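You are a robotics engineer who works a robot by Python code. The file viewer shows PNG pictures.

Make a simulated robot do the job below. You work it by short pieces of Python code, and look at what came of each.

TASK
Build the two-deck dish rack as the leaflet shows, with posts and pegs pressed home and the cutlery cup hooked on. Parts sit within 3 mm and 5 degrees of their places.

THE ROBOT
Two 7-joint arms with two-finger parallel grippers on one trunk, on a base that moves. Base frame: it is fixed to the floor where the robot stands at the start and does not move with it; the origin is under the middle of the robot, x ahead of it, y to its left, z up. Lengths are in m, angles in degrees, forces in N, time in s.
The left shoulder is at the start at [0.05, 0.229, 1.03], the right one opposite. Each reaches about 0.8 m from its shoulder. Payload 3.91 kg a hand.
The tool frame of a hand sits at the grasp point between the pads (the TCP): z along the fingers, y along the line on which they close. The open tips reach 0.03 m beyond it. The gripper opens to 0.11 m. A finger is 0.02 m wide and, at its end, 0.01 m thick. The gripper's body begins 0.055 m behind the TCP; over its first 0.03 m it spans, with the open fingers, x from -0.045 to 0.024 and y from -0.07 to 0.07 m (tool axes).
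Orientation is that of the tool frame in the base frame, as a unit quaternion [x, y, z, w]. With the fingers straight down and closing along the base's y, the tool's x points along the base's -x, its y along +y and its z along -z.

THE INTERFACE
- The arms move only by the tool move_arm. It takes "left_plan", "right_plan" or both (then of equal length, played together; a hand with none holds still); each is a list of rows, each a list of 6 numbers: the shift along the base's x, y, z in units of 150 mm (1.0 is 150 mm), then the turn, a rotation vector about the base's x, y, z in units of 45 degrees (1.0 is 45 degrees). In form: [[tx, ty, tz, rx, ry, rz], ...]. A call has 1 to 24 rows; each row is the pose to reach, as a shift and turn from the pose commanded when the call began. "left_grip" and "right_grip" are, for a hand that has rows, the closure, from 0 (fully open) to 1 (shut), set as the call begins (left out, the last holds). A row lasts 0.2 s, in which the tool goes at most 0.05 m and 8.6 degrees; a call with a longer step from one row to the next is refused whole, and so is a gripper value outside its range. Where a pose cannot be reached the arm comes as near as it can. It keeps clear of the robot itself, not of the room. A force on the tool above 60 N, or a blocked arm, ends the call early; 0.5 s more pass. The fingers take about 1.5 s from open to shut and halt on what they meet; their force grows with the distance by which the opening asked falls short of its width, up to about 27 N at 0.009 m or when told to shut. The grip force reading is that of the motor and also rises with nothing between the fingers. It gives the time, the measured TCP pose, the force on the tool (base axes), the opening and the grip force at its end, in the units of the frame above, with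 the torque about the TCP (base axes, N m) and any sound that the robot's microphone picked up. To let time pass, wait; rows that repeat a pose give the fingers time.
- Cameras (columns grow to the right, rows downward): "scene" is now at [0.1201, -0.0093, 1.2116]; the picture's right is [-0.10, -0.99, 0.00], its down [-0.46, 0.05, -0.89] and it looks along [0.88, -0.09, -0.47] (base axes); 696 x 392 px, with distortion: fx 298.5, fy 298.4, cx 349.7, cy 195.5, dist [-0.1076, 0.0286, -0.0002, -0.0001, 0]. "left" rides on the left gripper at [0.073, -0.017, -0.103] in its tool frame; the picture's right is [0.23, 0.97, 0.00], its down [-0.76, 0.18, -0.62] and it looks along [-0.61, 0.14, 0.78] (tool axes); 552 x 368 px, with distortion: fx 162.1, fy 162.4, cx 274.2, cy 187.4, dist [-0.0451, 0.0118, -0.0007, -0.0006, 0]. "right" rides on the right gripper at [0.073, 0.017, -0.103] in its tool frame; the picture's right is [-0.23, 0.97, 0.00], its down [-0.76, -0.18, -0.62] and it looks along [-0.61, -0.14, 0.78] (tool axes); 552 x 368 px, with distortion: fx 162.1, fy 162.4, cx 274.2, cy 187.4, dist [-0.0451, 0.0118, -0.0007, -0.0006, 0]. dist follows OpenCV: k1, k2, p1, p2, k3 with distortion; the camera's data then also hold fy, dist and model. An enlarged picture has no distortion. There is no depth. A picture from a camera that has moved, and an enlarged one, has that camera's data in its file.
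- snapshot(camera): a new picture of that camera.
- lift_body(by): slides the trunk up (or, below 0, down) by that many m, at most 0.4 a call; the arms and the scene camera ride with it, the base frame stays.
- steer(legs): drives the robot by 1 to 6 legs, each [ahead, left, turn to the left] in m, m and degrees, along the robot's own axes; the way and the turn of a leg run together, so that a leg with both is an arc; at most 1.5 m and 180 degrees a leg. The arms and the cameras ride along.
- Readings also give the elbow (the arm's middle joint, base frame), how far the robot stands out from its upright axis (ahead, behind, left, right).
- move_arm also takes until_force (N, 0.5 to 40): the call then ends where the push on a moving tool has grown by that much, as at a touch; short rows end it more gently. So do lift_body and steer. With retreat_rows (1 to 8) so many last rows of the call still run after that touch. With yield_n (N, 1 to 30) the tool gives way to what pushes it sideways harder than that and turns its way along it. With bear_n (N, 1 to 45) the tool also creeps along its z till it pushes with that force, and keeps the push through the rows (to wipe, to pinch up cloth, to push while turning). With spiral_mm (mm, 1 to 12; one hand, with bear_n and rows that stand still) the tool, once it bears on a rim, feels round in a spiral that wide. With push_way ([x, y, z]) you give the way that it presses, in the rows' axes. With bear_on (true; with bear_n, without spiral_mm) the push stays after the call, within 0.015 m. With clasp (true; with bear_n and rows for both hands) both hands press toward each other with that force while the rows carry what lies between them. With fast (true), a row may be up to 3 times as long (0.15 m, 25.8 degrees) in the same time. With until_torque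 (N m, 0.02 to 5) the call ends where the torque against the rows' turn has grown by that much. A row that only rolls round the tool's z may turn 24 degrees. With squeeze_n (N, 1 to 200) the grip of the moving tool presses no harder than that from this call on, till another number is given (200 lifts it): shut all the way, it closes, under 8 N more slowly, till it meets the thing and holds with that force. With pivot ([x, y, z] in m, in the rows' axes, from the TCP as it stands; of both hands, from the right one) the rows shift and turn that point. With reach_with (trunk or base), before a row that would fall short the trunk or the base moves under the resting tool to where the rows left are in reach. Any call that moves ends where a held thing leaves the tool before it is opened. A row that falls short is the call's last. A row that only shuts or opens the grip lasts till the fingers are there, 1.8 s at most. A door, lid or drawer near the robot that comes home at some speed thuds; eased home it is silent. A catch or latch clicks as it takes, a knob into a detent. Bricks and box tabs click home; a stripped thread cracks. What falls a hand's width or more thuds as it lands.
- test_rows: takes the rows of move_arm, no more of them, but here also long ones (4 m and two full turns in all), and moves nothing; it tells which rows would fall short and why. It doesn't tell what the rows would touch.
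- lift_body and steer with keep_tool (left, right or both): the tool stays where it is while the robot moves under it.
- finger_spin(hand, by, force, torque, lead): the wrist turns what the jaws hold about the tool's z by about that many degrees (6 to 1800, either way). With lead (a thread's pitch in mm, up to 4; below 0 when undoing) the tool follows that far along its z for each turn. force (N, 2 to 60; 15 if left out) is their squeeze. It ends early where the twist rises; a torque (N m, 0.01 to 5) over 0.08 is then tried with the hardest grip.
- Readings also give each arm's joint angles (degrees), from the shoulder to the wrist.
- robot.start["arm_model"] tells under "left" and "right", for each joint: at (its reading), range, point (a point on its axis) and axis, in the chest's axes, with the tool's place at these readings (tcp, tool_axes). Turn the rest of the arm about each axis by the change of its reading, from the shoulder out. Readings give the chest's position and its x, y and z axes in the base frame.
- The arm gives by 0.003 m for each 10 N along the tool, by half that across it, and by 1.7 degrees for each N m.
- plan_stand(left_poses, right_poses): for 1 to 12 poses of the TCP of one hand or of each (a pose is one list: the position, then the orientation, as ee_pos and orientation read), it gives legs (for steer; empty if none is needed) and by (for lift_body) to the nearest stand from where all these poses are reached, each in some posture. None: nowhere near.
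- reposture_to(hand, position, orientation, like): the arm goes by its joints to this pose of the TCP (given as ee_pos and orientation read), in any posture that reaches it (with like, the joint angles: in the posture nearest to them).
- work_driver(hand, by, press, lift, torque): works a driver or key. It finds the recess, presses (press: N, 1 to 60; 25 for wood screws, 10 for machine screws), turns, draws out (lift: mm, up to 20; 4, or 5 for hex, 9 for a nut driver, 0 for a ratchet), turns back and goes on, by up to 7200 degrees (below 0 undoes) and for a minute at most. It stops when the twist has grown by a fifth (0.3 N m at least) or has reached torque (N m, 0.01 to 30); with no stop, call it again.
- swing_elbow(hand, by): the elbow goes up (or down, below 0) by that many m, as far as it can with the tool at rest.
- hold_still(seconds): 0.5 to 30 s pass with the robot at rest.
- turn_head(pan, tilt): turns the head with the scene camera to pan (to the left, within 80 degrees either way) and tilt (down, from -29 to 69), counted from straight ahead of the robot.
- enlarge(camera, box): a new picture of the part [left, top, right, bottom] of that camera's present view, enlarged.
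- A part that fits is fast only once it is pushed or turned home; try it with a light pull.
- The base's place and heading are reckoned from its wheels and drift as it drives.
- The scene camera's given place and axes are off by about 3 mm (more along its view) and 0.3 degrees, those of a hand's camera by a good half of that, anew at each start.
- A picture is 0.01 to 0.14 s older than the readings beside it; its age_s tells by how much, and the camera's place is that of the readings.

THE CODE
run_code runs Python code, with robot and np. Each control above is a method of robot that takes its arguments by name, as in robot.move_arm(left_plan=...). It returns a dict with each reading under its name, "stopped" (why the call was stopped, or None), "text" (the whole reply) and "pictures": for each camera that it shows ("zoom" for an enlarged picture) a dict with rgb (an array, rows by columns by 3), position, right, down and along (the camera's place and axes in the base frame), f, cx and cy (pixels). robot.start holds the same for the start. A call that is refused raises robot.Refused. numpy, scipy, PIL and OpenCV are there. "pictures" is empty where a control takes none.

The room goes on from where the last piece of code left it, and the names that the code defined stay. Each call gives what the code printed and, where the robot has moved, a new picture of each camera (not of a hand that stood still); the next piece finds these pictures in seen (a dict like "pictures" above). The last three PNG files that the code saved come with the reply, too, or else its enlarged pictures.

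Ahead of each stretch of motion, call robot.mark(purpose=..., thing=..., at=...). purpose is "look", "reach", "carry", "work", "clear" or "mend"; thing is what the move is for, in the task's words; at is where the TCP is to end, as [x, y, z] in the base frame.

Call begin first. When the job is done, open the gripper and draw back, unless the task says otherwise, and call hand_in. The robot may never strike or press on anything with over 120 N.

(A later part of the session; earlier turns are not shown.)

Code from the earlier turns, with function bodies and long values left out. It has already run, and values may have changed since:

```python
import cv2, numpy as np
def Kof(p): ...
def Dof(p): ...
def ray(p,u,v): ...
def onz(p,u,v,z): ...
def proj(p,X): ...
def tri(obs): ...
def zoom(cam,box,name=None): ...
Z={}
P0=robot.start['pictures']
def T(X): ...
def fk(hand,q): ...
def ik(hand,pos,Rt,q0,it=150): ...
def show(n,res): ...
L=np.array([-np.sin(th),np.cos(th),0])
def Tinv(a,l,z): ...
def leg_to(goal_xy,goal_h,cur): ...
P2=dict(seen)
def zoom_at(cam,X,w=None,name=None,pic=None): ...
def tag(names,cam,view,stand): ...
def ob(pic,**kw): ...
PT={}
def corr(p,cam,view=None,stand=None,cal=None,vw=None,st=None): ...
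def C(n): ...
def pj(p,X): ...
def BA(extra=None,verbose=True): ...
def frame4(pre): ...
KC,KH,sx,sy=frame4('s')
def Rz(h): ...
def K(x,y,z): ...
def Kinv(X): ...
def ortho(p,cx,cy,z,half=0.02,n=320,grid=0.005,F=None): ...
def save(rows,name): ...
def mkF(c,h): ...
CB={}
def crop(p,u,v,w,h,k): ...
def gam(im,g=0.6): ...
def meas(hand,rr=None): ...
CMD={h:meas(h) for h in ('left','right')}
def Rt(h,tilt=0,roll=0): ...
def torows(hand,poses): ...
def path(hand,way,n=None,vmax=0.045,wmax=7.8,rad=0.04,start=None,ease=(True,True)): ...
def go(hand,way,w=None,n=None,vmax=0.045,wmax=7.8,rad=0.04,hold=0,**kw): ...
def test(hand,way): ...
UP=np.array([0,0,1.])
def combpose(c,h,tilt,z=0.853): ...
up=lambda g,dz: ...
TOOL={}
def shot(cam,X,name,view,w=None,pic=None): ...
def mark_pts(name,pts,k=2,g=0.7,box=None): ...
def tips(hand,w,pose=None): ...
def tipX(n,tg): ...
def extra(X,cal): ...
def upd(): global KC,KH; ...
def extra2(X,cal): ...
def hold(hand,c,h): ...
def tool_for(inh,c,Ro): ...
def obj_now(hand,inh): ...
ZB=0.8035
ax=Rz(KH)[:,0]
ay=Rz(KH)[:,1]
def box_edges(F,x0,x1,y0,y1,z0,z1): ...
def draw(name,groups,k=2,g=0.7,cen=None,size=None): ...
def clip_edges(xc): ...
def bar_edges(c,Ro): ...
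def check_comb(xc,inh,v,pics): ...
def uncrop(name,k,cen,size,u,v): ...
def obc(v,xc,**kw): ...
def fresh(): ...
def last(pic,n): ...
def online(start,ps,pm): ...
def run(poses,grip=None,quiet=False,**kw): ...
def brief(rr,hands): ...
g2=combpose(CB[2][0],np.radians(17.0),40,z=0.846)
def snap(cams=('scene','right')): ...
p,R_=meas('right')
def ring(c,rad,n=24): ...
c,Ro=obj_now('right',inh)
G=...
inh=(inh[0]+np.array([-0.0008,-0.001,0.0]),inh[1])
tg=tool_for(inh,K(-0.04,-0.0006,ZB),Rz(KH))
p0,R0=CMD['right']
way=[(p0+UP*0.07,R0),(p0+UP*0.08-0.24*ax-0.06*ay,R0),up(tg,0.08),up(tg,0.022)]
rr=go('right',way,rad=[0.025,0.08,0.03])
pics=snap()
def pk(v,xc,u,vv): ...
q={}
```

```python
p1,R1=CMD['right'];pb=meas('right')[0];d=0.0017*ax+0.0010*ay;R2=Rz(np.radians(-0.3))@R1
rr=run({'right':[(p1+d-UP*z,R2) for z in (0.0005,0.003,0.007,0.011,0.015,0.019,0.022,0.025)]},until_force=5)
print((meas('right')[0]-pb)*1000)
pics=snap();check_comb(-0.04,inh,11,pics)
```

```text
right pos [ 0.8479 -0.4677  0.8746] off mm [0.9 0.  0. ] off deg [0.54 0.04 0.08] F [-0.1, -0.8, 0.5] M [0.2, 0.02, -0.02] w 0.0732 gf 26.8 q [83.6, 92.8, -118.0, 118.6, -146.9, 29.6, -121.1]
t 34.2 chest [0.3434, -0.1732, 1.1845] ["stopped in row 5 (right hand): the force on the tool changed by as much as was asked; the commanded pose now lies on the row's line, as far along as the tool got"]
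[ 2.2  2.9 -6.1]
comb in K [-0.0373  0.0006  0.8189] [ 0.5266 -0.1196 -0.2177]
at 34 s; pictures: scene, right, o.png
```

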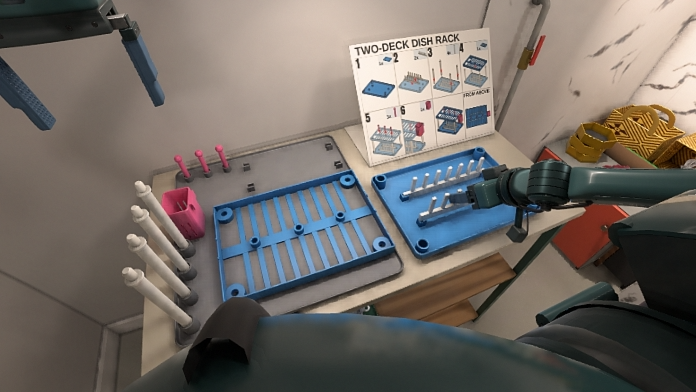

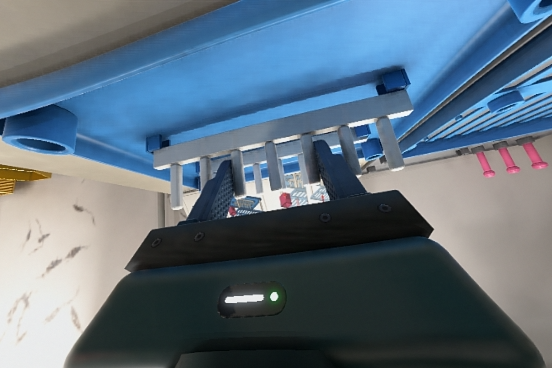

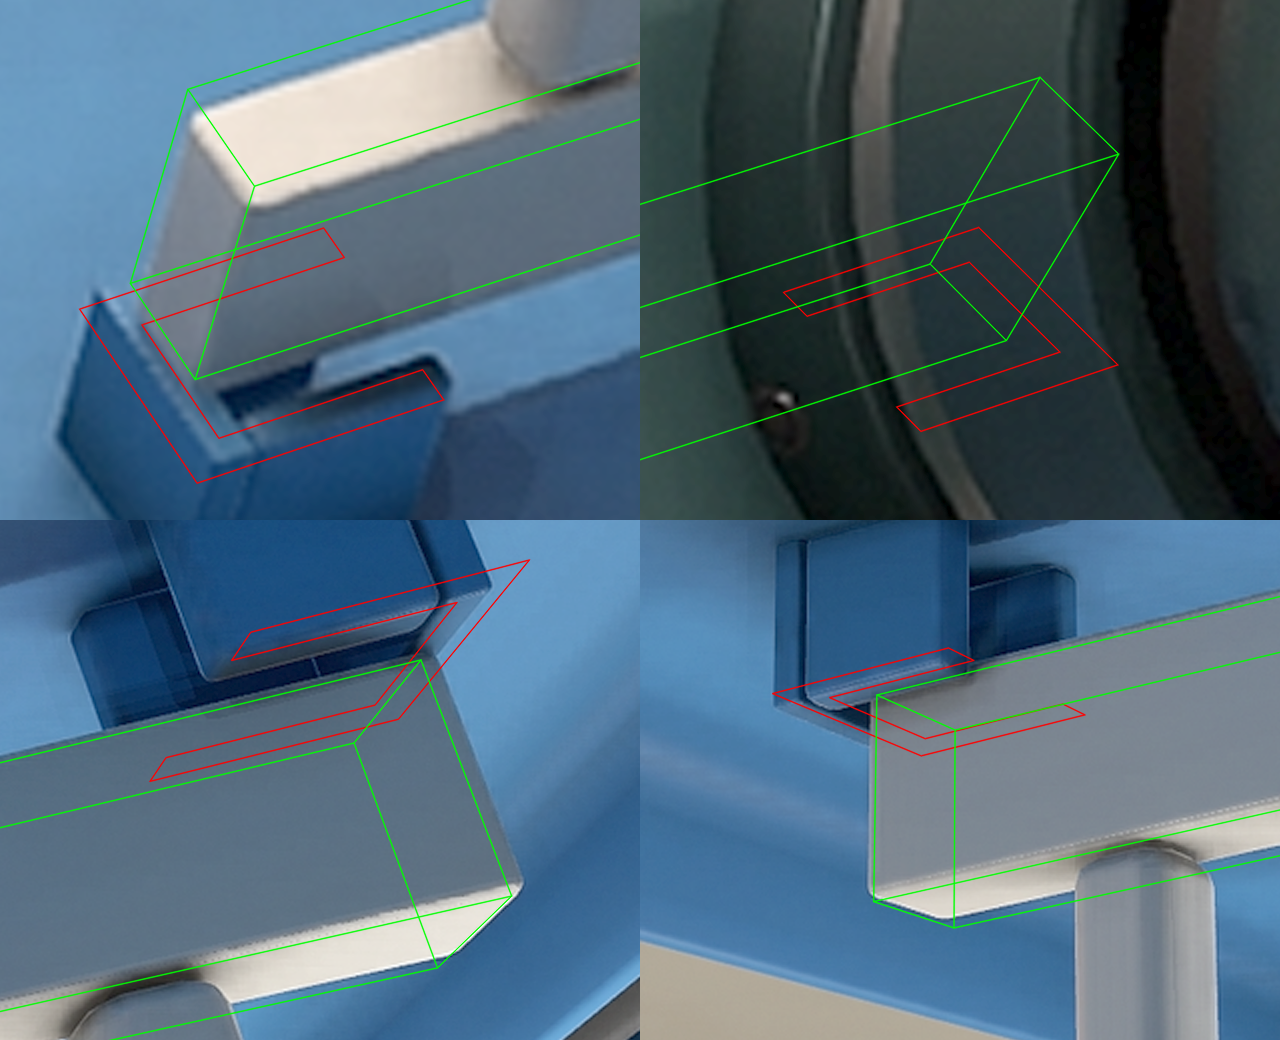

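```python
p1,R1=CMD['right'];pb=meas('right')[0];d=-0.0007*ax-0.0009*ay;R2=Rz(np.radians(0.25))@R1
rr=run({'right':[(p1+d*0.6+UP*0.0005,R2),(p1+d,R2)]+[(p1+d-UP*z,R2) for z in (0.002,0.006,0.010,0.014,0.019)]},until_force=6)
print((meas('right')[0]-pb)*1000)
pics=snap();check_comb(-0.04,inh,12,pics)
```

```text
right pos [ 0.8474 -0.4706  0.8738] off mm [ 0.8 -1.8  0. ] off deg [0.6  0.31 0.22] F [-1.2, -0.1, 1.4] M [0.17, 0.08, -0.01] w 0.0733 gf 26.4 q [83.1, 93.0, -117.5, 118.3, -145.7, 29.0, -122.7]
t 35.7 chest [0.3433, -0.1731, 1.1845] ["stopped in row 5 (right hand): the force on the tool changed by as much as was asked; the commanded pose now lies on the row's line, as far along as the tool got"]
[-0.5 -2.9 -0.8]
comb in K [-0.0388 -0.0018  0.8181] [0.6615 0.1177 0.1745]
at 36 s; pictures: scene, o.png
```

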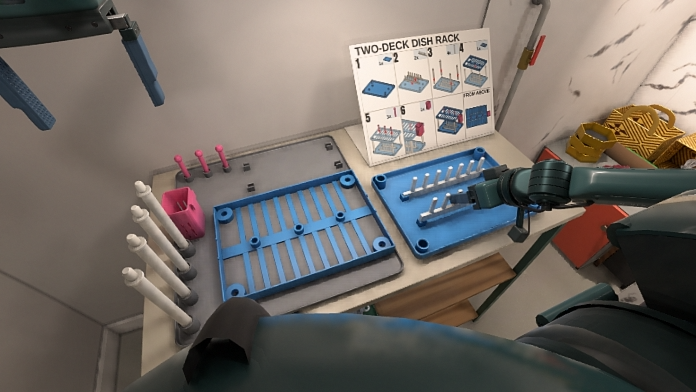

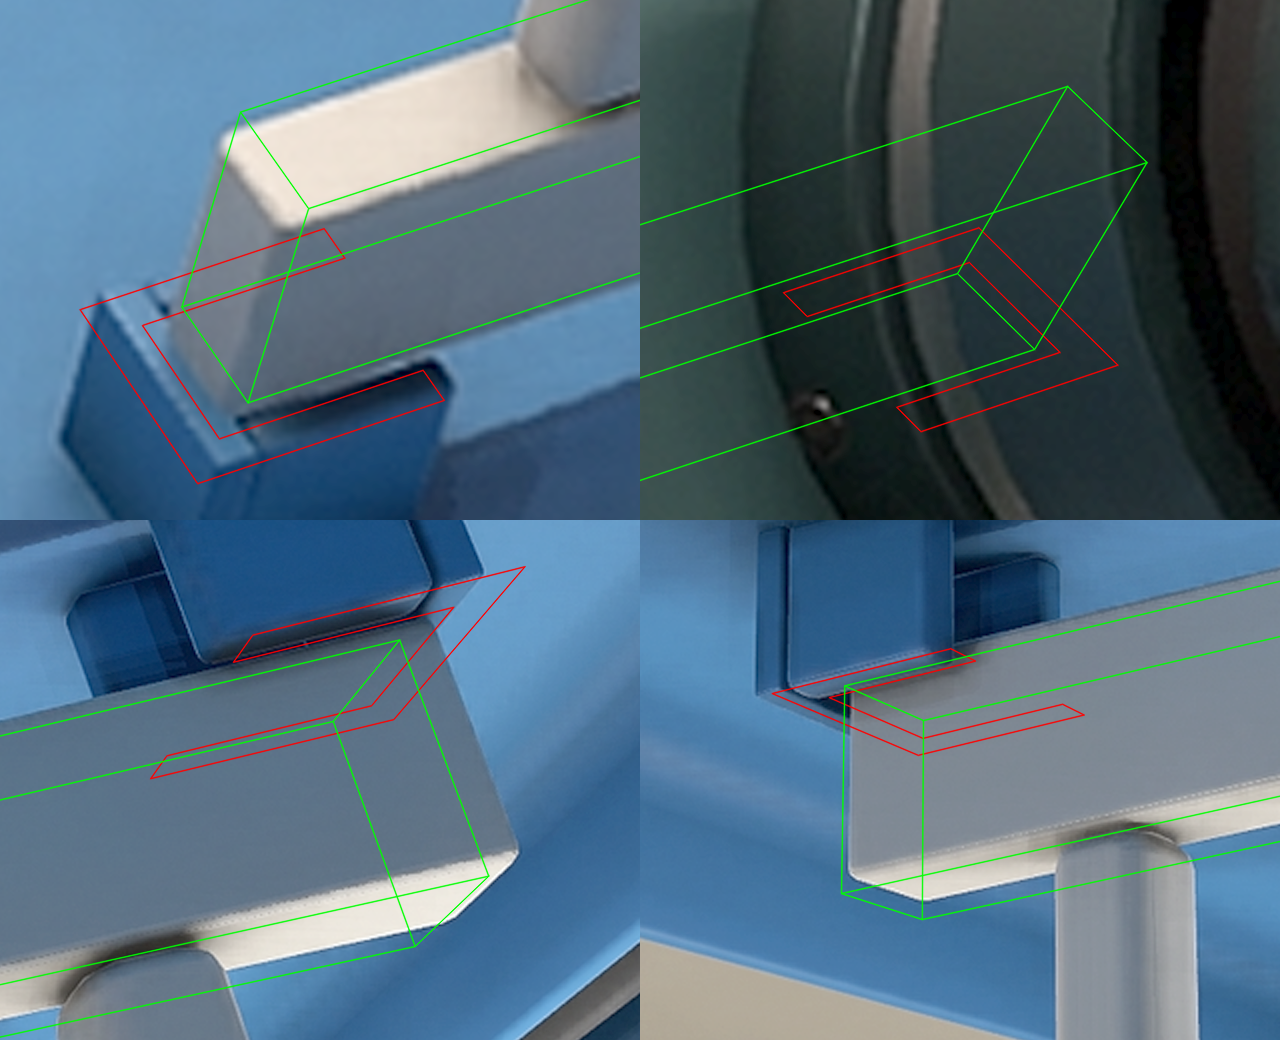

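```python
p1,R1=CMD['right'];pb=meas('right')[0];d=-0.0014*ay;R2=R1
rr=run({'right':[(p1+d*0.6+UP*0.0007,R2),(p1+d,R2)]+[(p1+d-UP*z,R2) for z in (0.002,0.006,0.010,0.014,0.018)]},until_force=6)
print((meas('right')[0]-pb)*1000)
pics=snap();check_comb(-0.04,inh,13,pics)
```

```text
right pos [ 0.8481 -0.4699  0.8737] off mm [1.1 0.2 0. ] off deg [ 0.46  0.29 -0.07] F [-1.1, 0.1, -0.6] M [0.05, 0.02, -0.06] w 0.0733 gf 26.1 q [82.7, 93.1, -117.4, 118.1, -146.3, 28.8, -122.1]
t 37.2 chest [0.3435, -0.1732, 1.1845] ["stopped in row 5 (right hand): the force on the tool changed by as much as was asked; the commanded pose now lies on the row's line, as far along as the tool got"]
[ 0.7  0.7 -0.1]
comb in K [-0.038  -0.0015  0.818 ] [ 0.5261  0.1381 -0.1158]
at 37 s; pictures: scene, o.png
```

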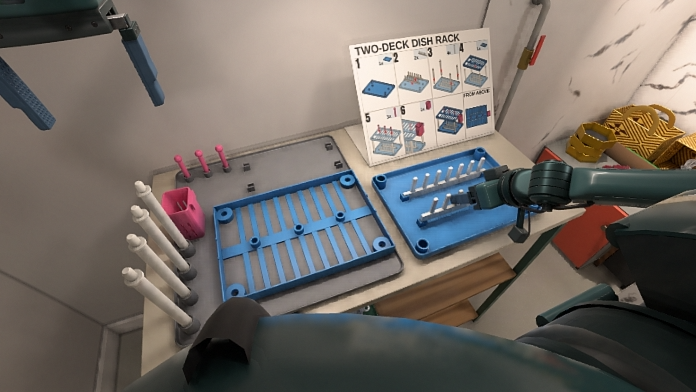

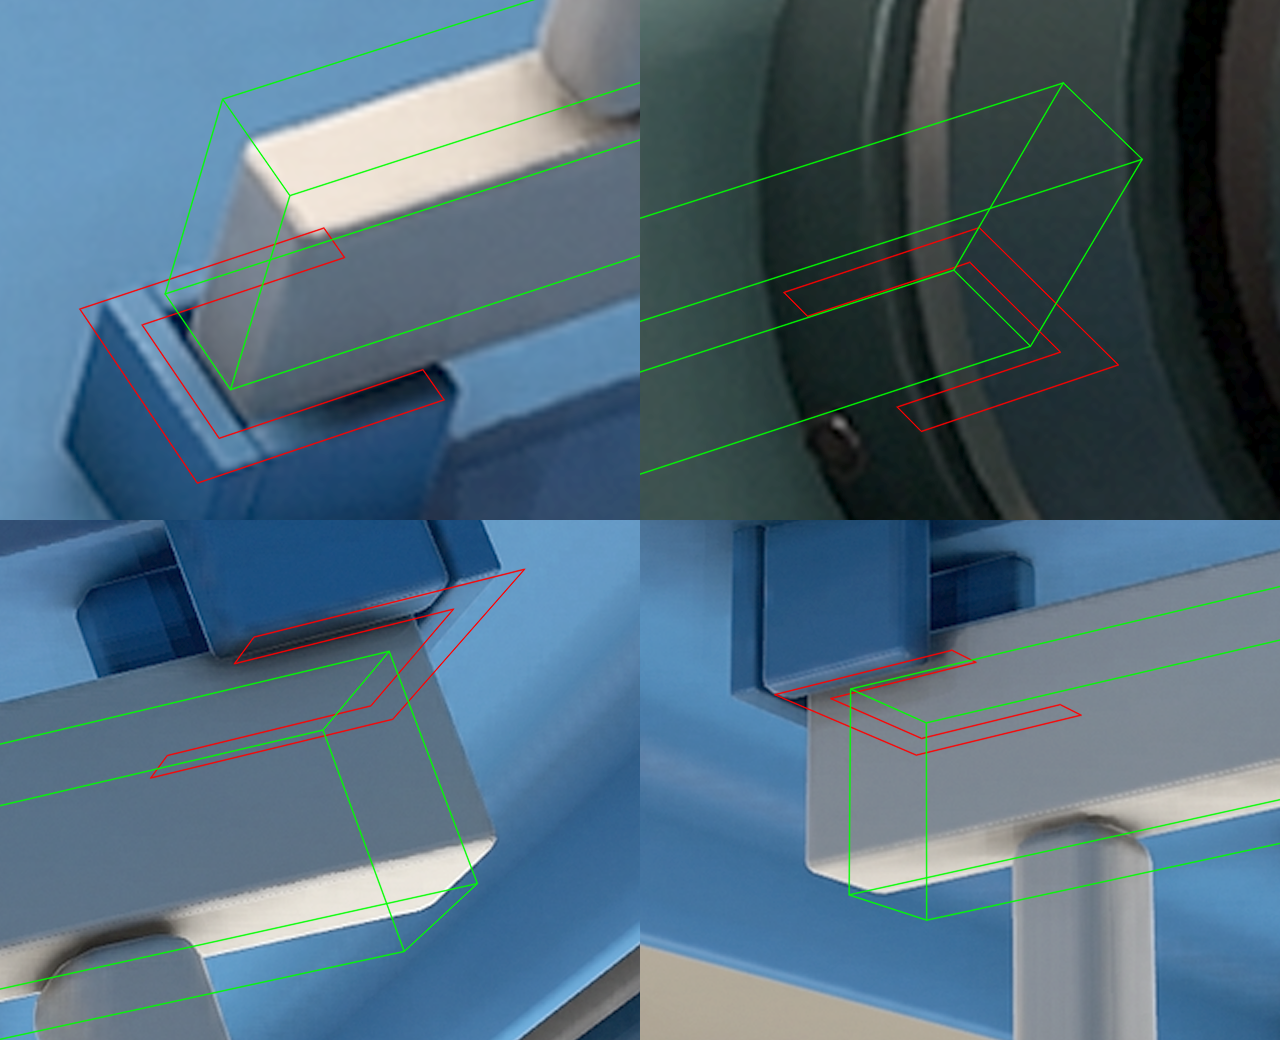

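```python
zoom('right',[140,130,250,215],'h5');zoom('right',[325,85,435,175],'h6');tag('h5 h6','right','r13',1)
zoom('scene',[400,180,516,245],'k2');tag('k2','scene','s13',1)
save([[gam(Z['h3']['rgb']),gam(Z['h4']['rgb'])],[gam(Z['h5']['rgb']),gam(Z['h6']['rgb'])]],'o.png')
save([[draw('k2',[],2)]],'f.png')
for v in (10,11,12,13):
    p=Z[f'r{v}_1'];print(p['position'],p['right'],p['along'],TOOL[f'r{v}']['right'][0],TOOL[f'r{v}']['right'][1].T@(p['position']-TOOL[f'r{v}']['right'][0]))
```

```text
[ 0.7242 -0.4906  0.9137] [-0.1261  0.9814  0.1441] [ 0.9659  0.1546 -0.2075] [ 0.8457 -0.4706  0.8807] [ 0.0722  0.0175 -0.1036]
[ 0.7258 -0.4865  0.908 ] [-0.1156  0.9812  0.1543] [ 0.9663  0.1471 -0.211 ] [ 0.8479 -0.4677  0.8746] [ 0.0722  0.0181 -0.1041]
[ 0.7251 -0.4899  0.9067] [-0.1252  0.9799  0.1551] [ 0.9644  0.1568 -0.2128] [ 0.8474 -0.4706  0.8738] [ 0.0731  0.0185 -0.1035]
[ 0.7239 -0.4922  0.9062] [-0.1226  0.9803  0.1547] [ 0.9649  0.1542 -0.2125] [ 0.8481 -0.4699  0.8737] [ 0.0755  0.0155 -0.105 ]
at 37 s; pictures: o.png, f.png
```

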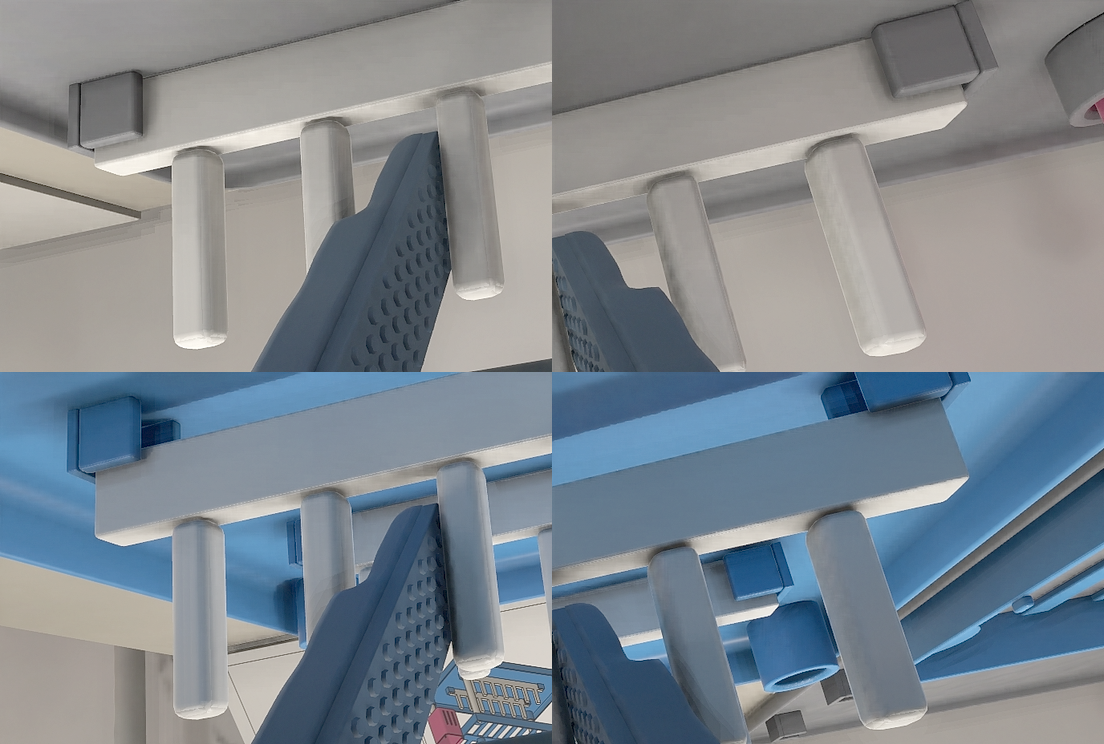

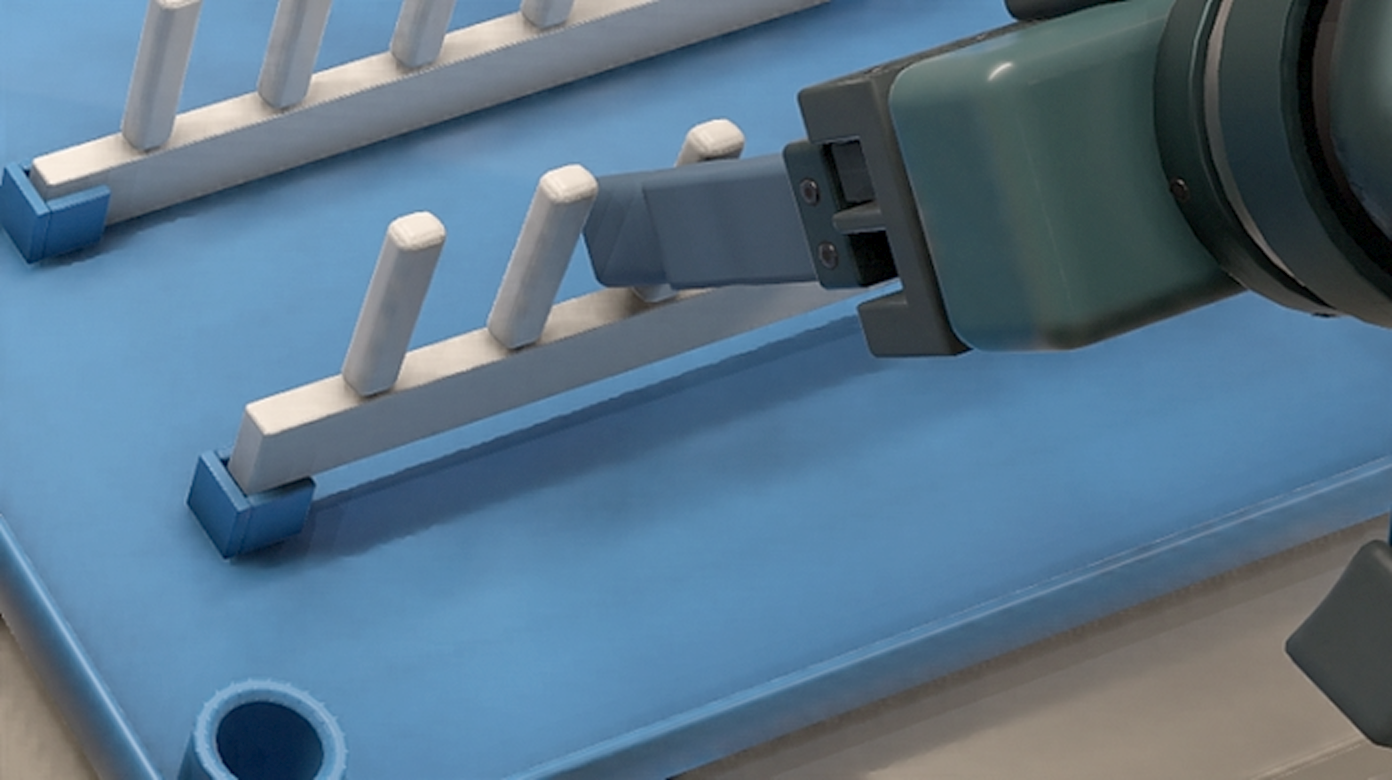

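```python
rr=robot.hold_still(seconds=1.0);print(rr['text'])
```

```text
t: 38.2
left_ee_pos: [0.7411, 0.0847, 1.1989]
left_orientation: [-0.14, 0.99, 0.0, 0.0]
left_force: [-0.4, 0.0, 1.0]
left_mean force: [0.14, -0.02, 0.07]
left_moment: [0.01, -0.01, -0.01]
left_gripper_width: 0.1098
left_gripper_force: 0.0
left_joint angles: [104.1, 30.9, -72.0, 89.4, -77.0, 114.9, -116.5]
left_elbow: [0.5413, 0.2697, 1.2588]
right_ee_pos: [0.848, -0.4697, 0.8735]
right_orientation: [-0.141, 0.929, 0.05, 0.339]
right_force: [-0.3, 0.5, 0.0]
right_mean force: [-0.46, 0.03, -0.41]
right_moment: [-0.01, 0.03, -0.04]
right_gripper_width: 0.0733
right_gripper_force: 26.5
right_joint angles: [82.6, 93.0, -117.6, 118.4, -148.2, 29.3, -120.8]
right_elbow: [0.5402, -0.6794, 1.1757]
trunk travel left (down, up): [-0.405, 0.098]
robot x, y, heading: [0.3453, -0.1743, 16.0]
stands out: [0.5, 0.295, 0.442, 0.599]
chest position: [0.3435, -0.1732, 1.1845]
chest axes: [[0.9615, 0.2749, 0.0], [-0.2749, 0.9615, 0.0], [0.0, 0.0, 1.0]]
head pan, tilt: [-20.0, 48.1]
stops so far: 1
at 38 s; pictures: scene
```

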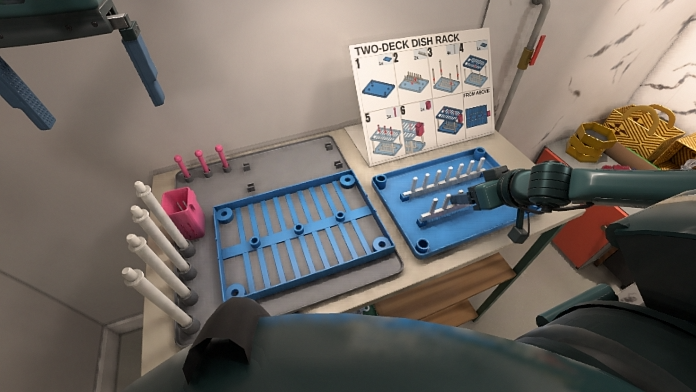

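```python
p1,R1=CMD['right'];pb=meas('right')[0];d=-0.0003*ax;R2=R1
rr=run({'right':[(p1+d-UP*z,R2) for z in (0.002,0.005,0.009,0.013,0.016,0.019)]},until_force=10)
print((meas('right')[0]-pb)*1000)
pics=snap();check_comb(-0.04,inh,14,pics)
```

```text
right pos [ 0.8473 -0.4703  0.86  ] off mm [ 0.6 -0.1  0. ] off deg [ 0.07 -0.5  -0.01] F [-0.8, -0.8, 2.7] M [0.02, 0.0, -0.01] w 0.0733 gf 27.1 q [81.1, 91.4, -118.9, 117.0, -154.1, 27.8, -115.0]
t 40.2 chest [0.3432, -0.1731, 1.1845] ["stopped in row 6 (right hand): the force on the tool changed by as much as was asked; the commanded pose now lies on the row's line, as far along as the tool got"]
[ -0.8  -0.4 -13.7]
comb in K [-0.0383 -0.0022  0.8044] [-0.0862 -0.5013 -0.0598]
at 40 s; pictures: scene, right, o.png
```

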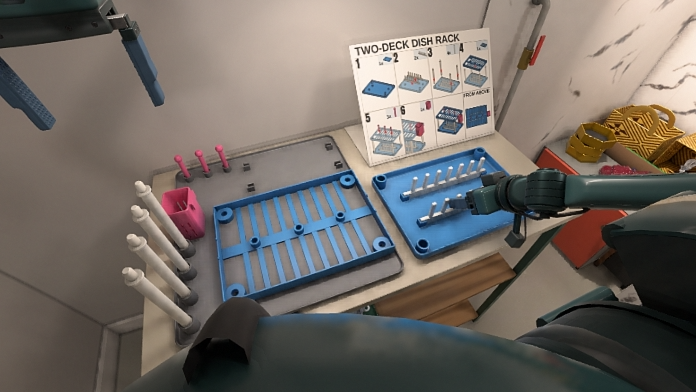

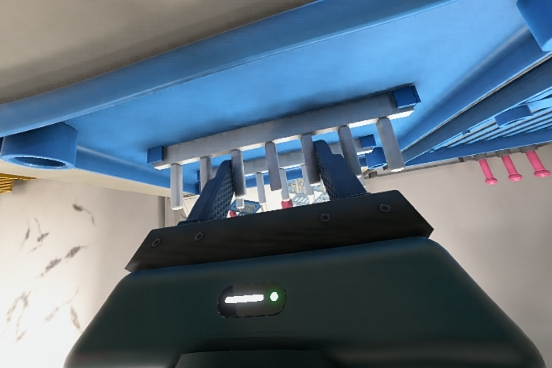

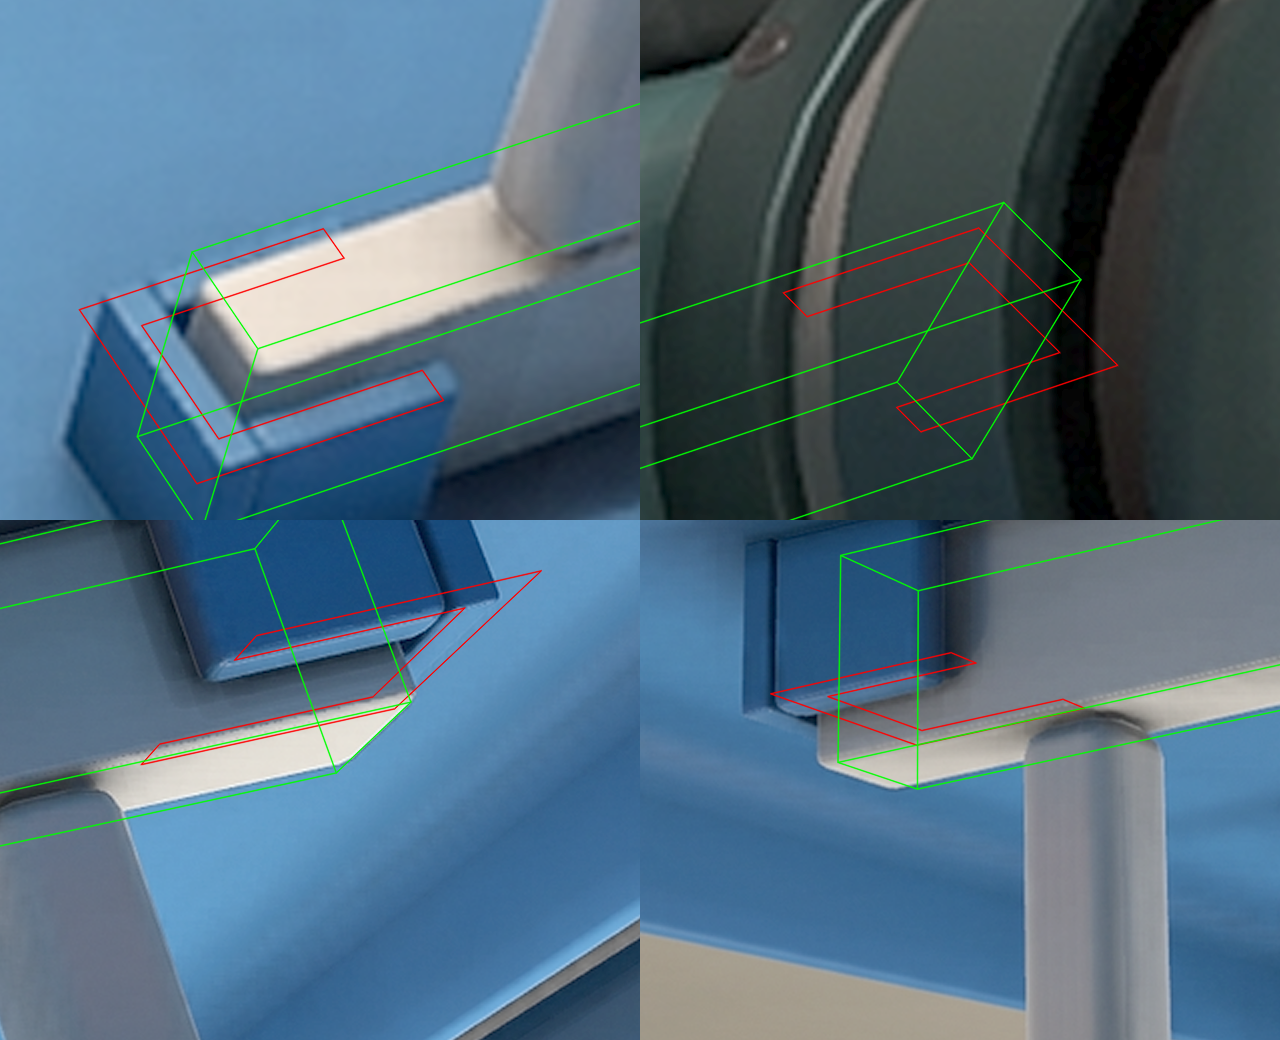

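```python
def circ(c,axis,rad,n=32):
    axis=axis/np.linalg.norm(axis);u=np.cross(axis,[1,0,0]);u/=np.linalg.norm(u);v=np.cross(axis,u)
    P=[np.array(c)+rad*(u*np.cos(t)+v*np.sin(t)) for t in np.linspace(0,2*np.pi,n+1)];return list(zip(P[:-1],P[1:]))
def cyl(cam,a,b,rad,ends=(True,True)):
    a,b=np.array(a),np.array(b);ax_=b-a;s=np.cross(ax_,a-cam);s/=np.linalg.norm(s)
    return [(a+s*rad,b+s*rad),(a-s*rad,b-s*rad)]+(circ(a,ax_,rad) if ends[0] else [])+(circ(b,ax_,rad) if ends[1] else [])
PG=dict(L=0.214,rs=0.0065,hs=0.018,rc=0.014,hc=0.004,r=0.009)
def post_edges(cam,top,axis=UP):
    g=PG;return circ(top,axis,0.0045)+cyl(cam,top-axis*0.004,top-axis*g['hs'],g['rs'],(False,True))+cyl(cam,top-axis*g['hs'],top-axis*(g['hs']+g['hc']),g['rc'])+cyl(cam,top-axis*(g['hs']+g['hc']),top-axis*g['L'],g['r'],(False,True))
ims=[]
for n in ('b5','c4'):
    cam=C(n)['position'];G=[((255,0,0),sum([post_edges(cam,PT[f'p{i}']) for i in (1,2,4)],[]))]
    ims.append(draw(n,G,3,cen=(PT['p2']+PT['p3'])/2-UP*0.06,size=(1000,1000) if n=='b5' else (820,1000)))
save([ims],'o.png')
print([T(onz(corr(P0['scene'],'scene'),120,366,0)),T(onz(corr(P2['left'],'left'),350,143,0)),T(onz(corr(P2['left'],'left'),372,98,0))])
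print([PT[f'p{i}'] for i in (1,2,3,4)])
```

```text
[array([0.5958, 0.596 , 0.    ]), array([0.5209, 0.5839, 0.    ]), array([0.1686, 0.5798, 0.    ])]
[array([0.6263, 0.098 , 1.0167]), array([0.6785, 0.1139, 1.0167]), array([0.7308, 0.1297, 1.0169]), array([0.783 , 0.1457, 1.0168])]
at 40 s; pictures: o.png
```

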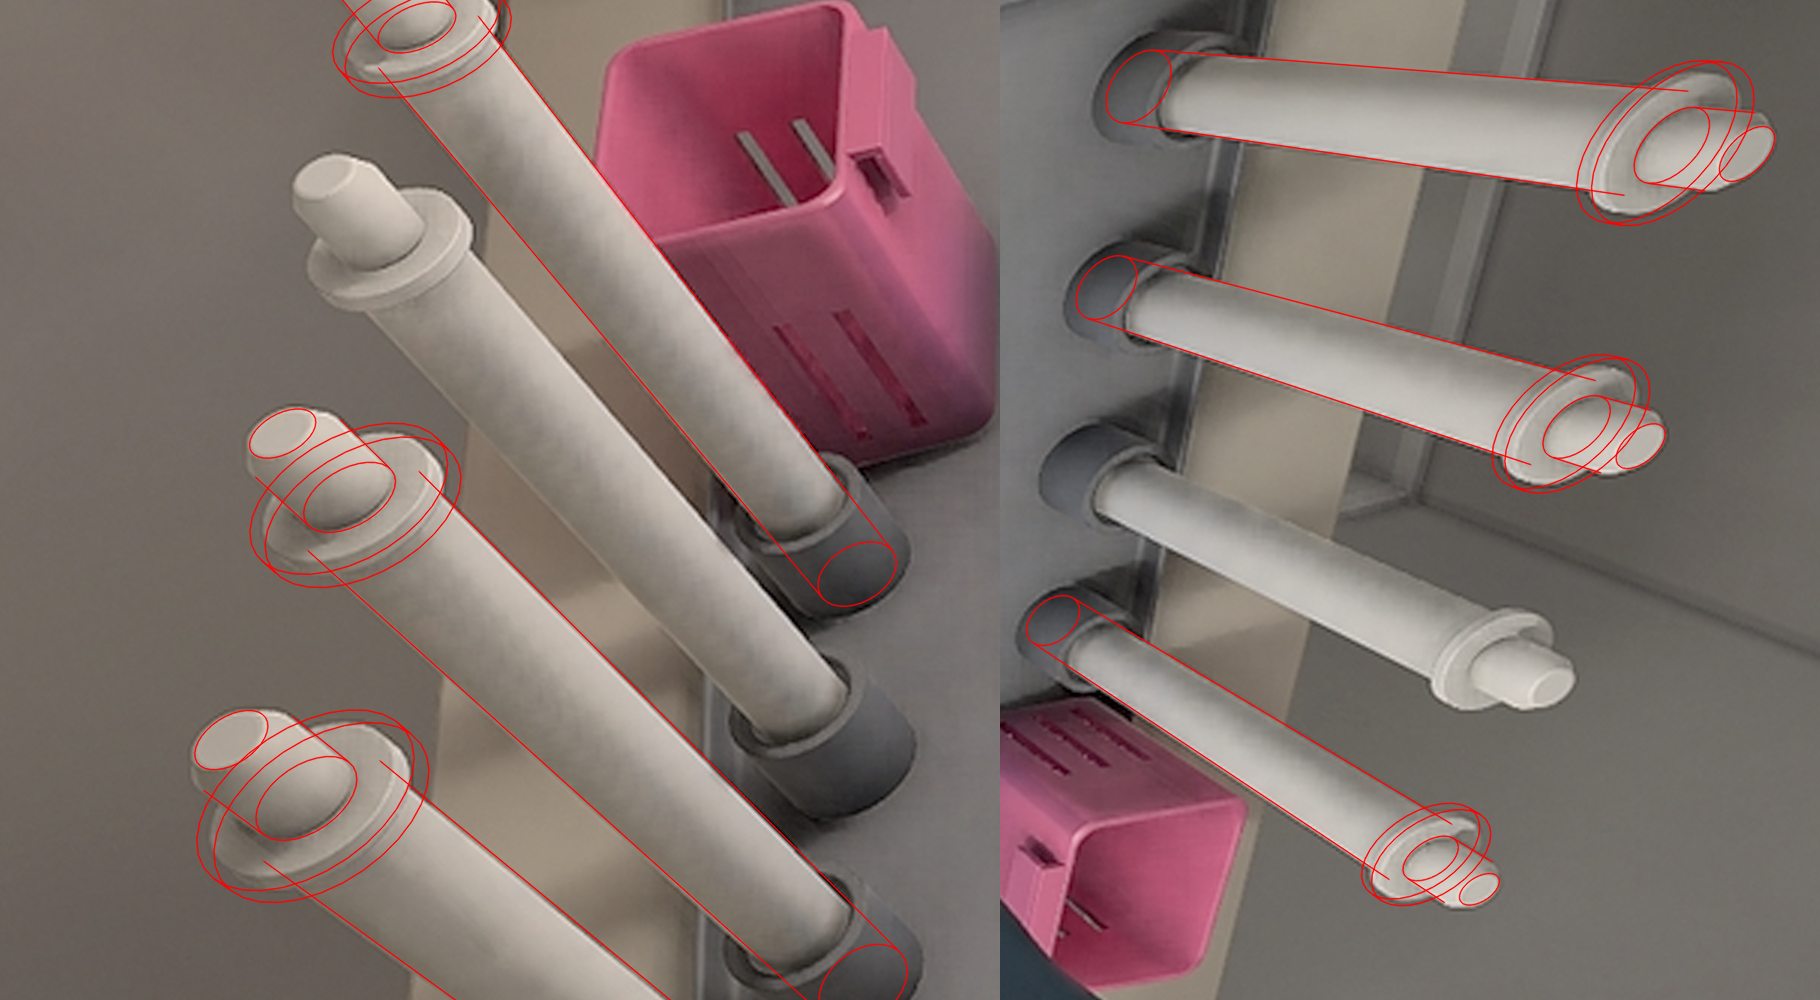

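```python
PG.update(rc=0.0128,hc=0.003,r=0.0087)
def postpose(top,h,tilt,gap=0.001):
    R_=Rt(np.radians(h),tilt);tip=np.array(top)-UP*(PG['hs']-gap-0.0095*np.sin(np.radians(tilt)))
    return tip-0.0297*R_[:,2],R_
def sock(n): return K(*dict(FL=(-.1,.15),FR=(-.1,-.15),BL=(.1,.15),BR=(.1,-.15))[n],0.8313)
JOBS=[('p4','BR',45,-10,10),('p3','BL',40,15,0),('p2','FR',40,-5,0),('p1','FL',40,17,0)]
way=[up(CMD['right'],0.07)]
for pn,sn,h0,h1,tl in JOBS:
    a=postpose(PT[pn],h0,tl);b=postpose([*sock(sn)[:2],1.0167],h1,tl)
    test('right',[up(CMD['right'],0.07),(Tinv(0.17,-0.35,1.09),a[1]),up(a,0.05),a,up(a,0.08),up(b,0.08),b])
LP=(Tinv(0.02,0.16,1.16),Rt(np.radians(25),0))
test('left',[LP])
```

```text
right hand would fall short: row 3, 4, 5, 6 (row 3: the arm would meet the other arm; short by 0.141 m and 0.0 degrees; another posture of the arm reaches the last pose; with reach_with the robot looks for a place from which the rows are in reach)
right hand would fall short: row 3, 4, 5, 6 (row 3: the arm would meet the other arm; short by 0.154 m and 0.0 degrees; another posture of the arm reaches the last pose; with reach_with the robot looks for a place from which the rows are in reach)
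right hand would fall short: row 3, 4, 5, 6 (row 3: the arm would meet the other arm; short by 0.156 m and 0.0 degrees; another posture of the arm reaches the last pose; with reach_with the robot looks for a place from which the rows are in reach)
right hand would fall short: row 3, 4, 5, 6 (row 3: the arm would meet the other arm; short by 0.138 m and 0.0 degrees; another posture of the arm reaches the last pose; with reach_with the robot looks for a place from which the rows are in reach)
left hand would fall short: row 1 (row 1: joint 1, 6 at its end (1 is at the shoulder); short by 0.031 m and 1.0 degrees; another posture of the arm reaches the last pose; with reach_with the robot looks for a place from which the rows are in reach)
at 40 s; pictures: scene
```

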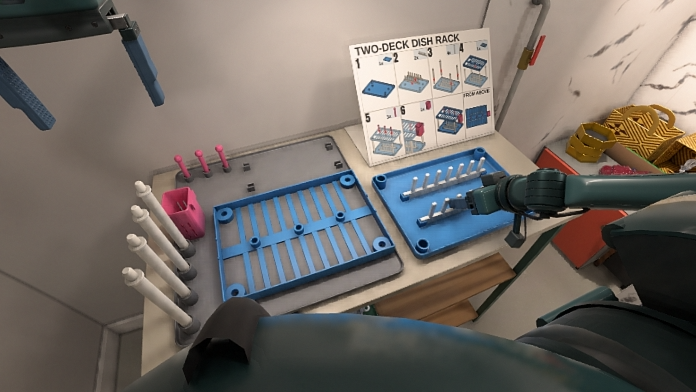

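```python
def test2(lw,rw):
    n=max(len(lw),len(rw));lw=lw+[lw[-1]]*(n-len(lw));rw=rw+[rw[-1]]*(n-len(rw))
    t=robot.test_rows(left_plan=torows('left',lw),right_plan=torows('right',rw));print(t['text'])
for a_,l_,z_,h_,t_ in [(0.15,0.17,1.05,30,40),(0.2,0.18,1.08,30,40),(0.1,0.18,1.0,35,30),(0.2,0.16,1.1,25,20)]:
    print(a_,l_,z_,h_,t_,end=' ');test('left',[(Tinv(0.17,0.05,1.17),Rt(np.radians(20),t_/2)),(Tinv(a_,l_,z_),Rt(np.radians(h_),t_))])
LW=[(Tinv(0.17,0.05,1.17),Rt(np.radians(20),20)),(Tinv(0.15,0.17,1.05),Rt(np.radians(30),40))]
for pn,sn,h0,h1,tl in JOBS:
    a=postpose(PT[pn],h0,tl);b=postpose([*sock(sn)[:2],1.0167],h1,tl)
    test2(LW,[up(CMD['right'],0.07),(Tinv(0.17,-0.35,1.09),a[1]),up(a,0.05),a,up(a,0.08),up(b,0.08),b])
```

```text
0.15 0.17 1.05 30 40 every row is in reach
0.2 0.18 1.08 30 40 every row is in reach
0.1 0.18 1.0 35 30 every row is in reach
0.2 0.16 1.1 25 20 every row is in reach
right hand would fall short: row 5 (row 5: joint 2 at its end (1 is at the shoulder); short by 0.014 m and 0.0 degrees; another posture of the arm reaches the last pose; with reach_with the robot looks for a place from which the rows are in reach)
right hand would fall short: row 5 (row 5: joint 2 at its end (1 is at the shoulder); short by 0.059 m and 0.0 degrees; another posture of the arm reaches the last pose; with reach_with the robot looks for a place from which the rows are in reach)
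every row is in reach
every row is in reach
at 40 s; pictures: scene
```

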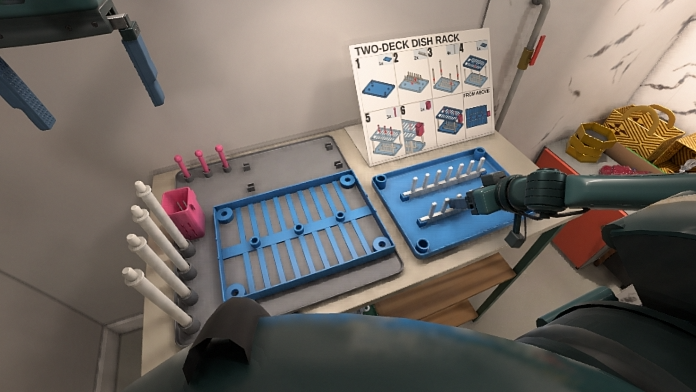

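```python
for pn,sn,h0,h1,tl in [('p4','BR',45,-10,10),('p4','BR',55,-10,14),('p3','BL',40,15,0),('p3','BL',50,15,8),('p2','FR',40,-5,0)]:
    a=postpose(PT[pn],h0,tl);b=postpose([*sock(sn)[:2],1.0167],h1,tl);print(pn,h0,tl,end=' ')
    test2(LW,[up(CMD['right'],0.07),(Tinv(0.17,-0.35,1.09),a[1]),up(a,0.045),a,up(a,0.05),(a[0]+UP*0.075-0.1*L,a[1]),up(b,0.075),b])
```

```text
p4 45 10 every row is in reach
p4 55 14 every row is in reach
p3 40 0 right hand would fall short: row 5 (row 5: joint 2 at its end (1 is at the shoulder); short by 0.031 m and 0.0 degrees; another posture of the arm reaches the last pose; with reach_with the robot looks for a place from which the rows are in reach)
p3 50 8 every row is in reach
p2 40 0 every row is in reach
at 40 s; pictures: scene
```

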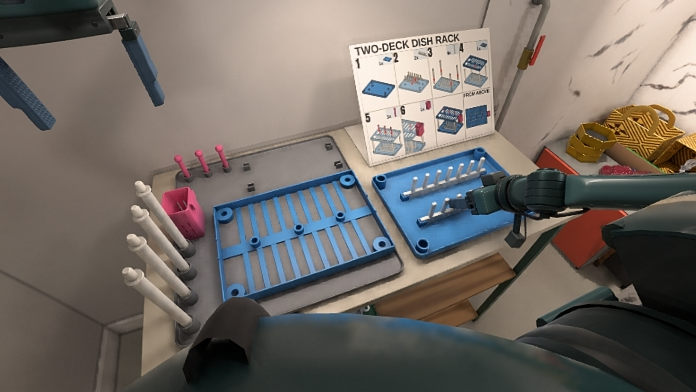

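```python
robot.mark(purpose='clear',thing='second plate divider',at=list(CMD['right'][0]+UP*0.07))
run({'right':[CMD['right']]},{'right':0.082},quiet=True)
a=postpose(PT['p4'],50,12)
robot.mark(purpose='reach',thing='first post',at=list(a[0]))
p0,R0=CMD['right']
rp=path('right',[(p0+UP*0.075,R0),(Tinv(0.16,-0.36,1.085),Rt(np.radians(38),20)),(a[0]+UP*0.05-0.06*L,a[1]),up(a,0.032)],rad=[0.035,0.1,0.03])
lp=path('left',LW,rad=0.08);print(len(rp),len(lp))
rr=run({'right':rp,'left':lp})
pics=snap()
shot('right',PT['p4']-UP*0.03,'m1','r15',w=150,pic=pics['right']);shot('scene',PT['p4'],'m2','s15',pic=pics['scene'])
def tipE(hand,w,pose=None):
    t=tips(hand,w+0.0018,pose);return [(t[0],t[2]),(t[1],t[3])]
save([[draw(n,[((255,0,0),post_edges(C(n)['position'],PT['p4'])),((0,255,0),tipE('right',0.082,CMD['right']))],2) for n in ('m1',)],[draw('m2',[((255,0,0),post_edges(C('m2')['position'],PT['p4'])),((0,255,0),tipE('right',0.082,CMD['right']))],2,cen=PT['p4']+UP*0.01,size=(1104,600))]],'o.png')
```

```text
18 10
right pos [0.7796 0.1396 1.0619] off mm [ 0.6 -1.4 -0.9] off deg [-0.11  0.16  0.1 ] F [0.3, -0.4, 0.2] M [-0.03, -0.01, -0.03] w 0.0824 gf 0.0 q [98.4, -20.2, -90.4, 44.9, -88.2, 83.1, -148.7]
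left pos [0.6229 0.3741 1.0496] off mm [ 0.8  1.1 -0.4] off deg [-0.03 -0.07 -0.06] F [-0.4, -0.7, 0.5] M [0.01, 0.01, 0.03] w 0.1098 gf 0.1 q [97.2, 98.3, -94.9, 125.2, -117.8, 63.0, -132.7]
t 44.9 chest [0.3424, -0.1727, 1.1869] []
at 45 s; pictures: scene, right, left, o.png
```

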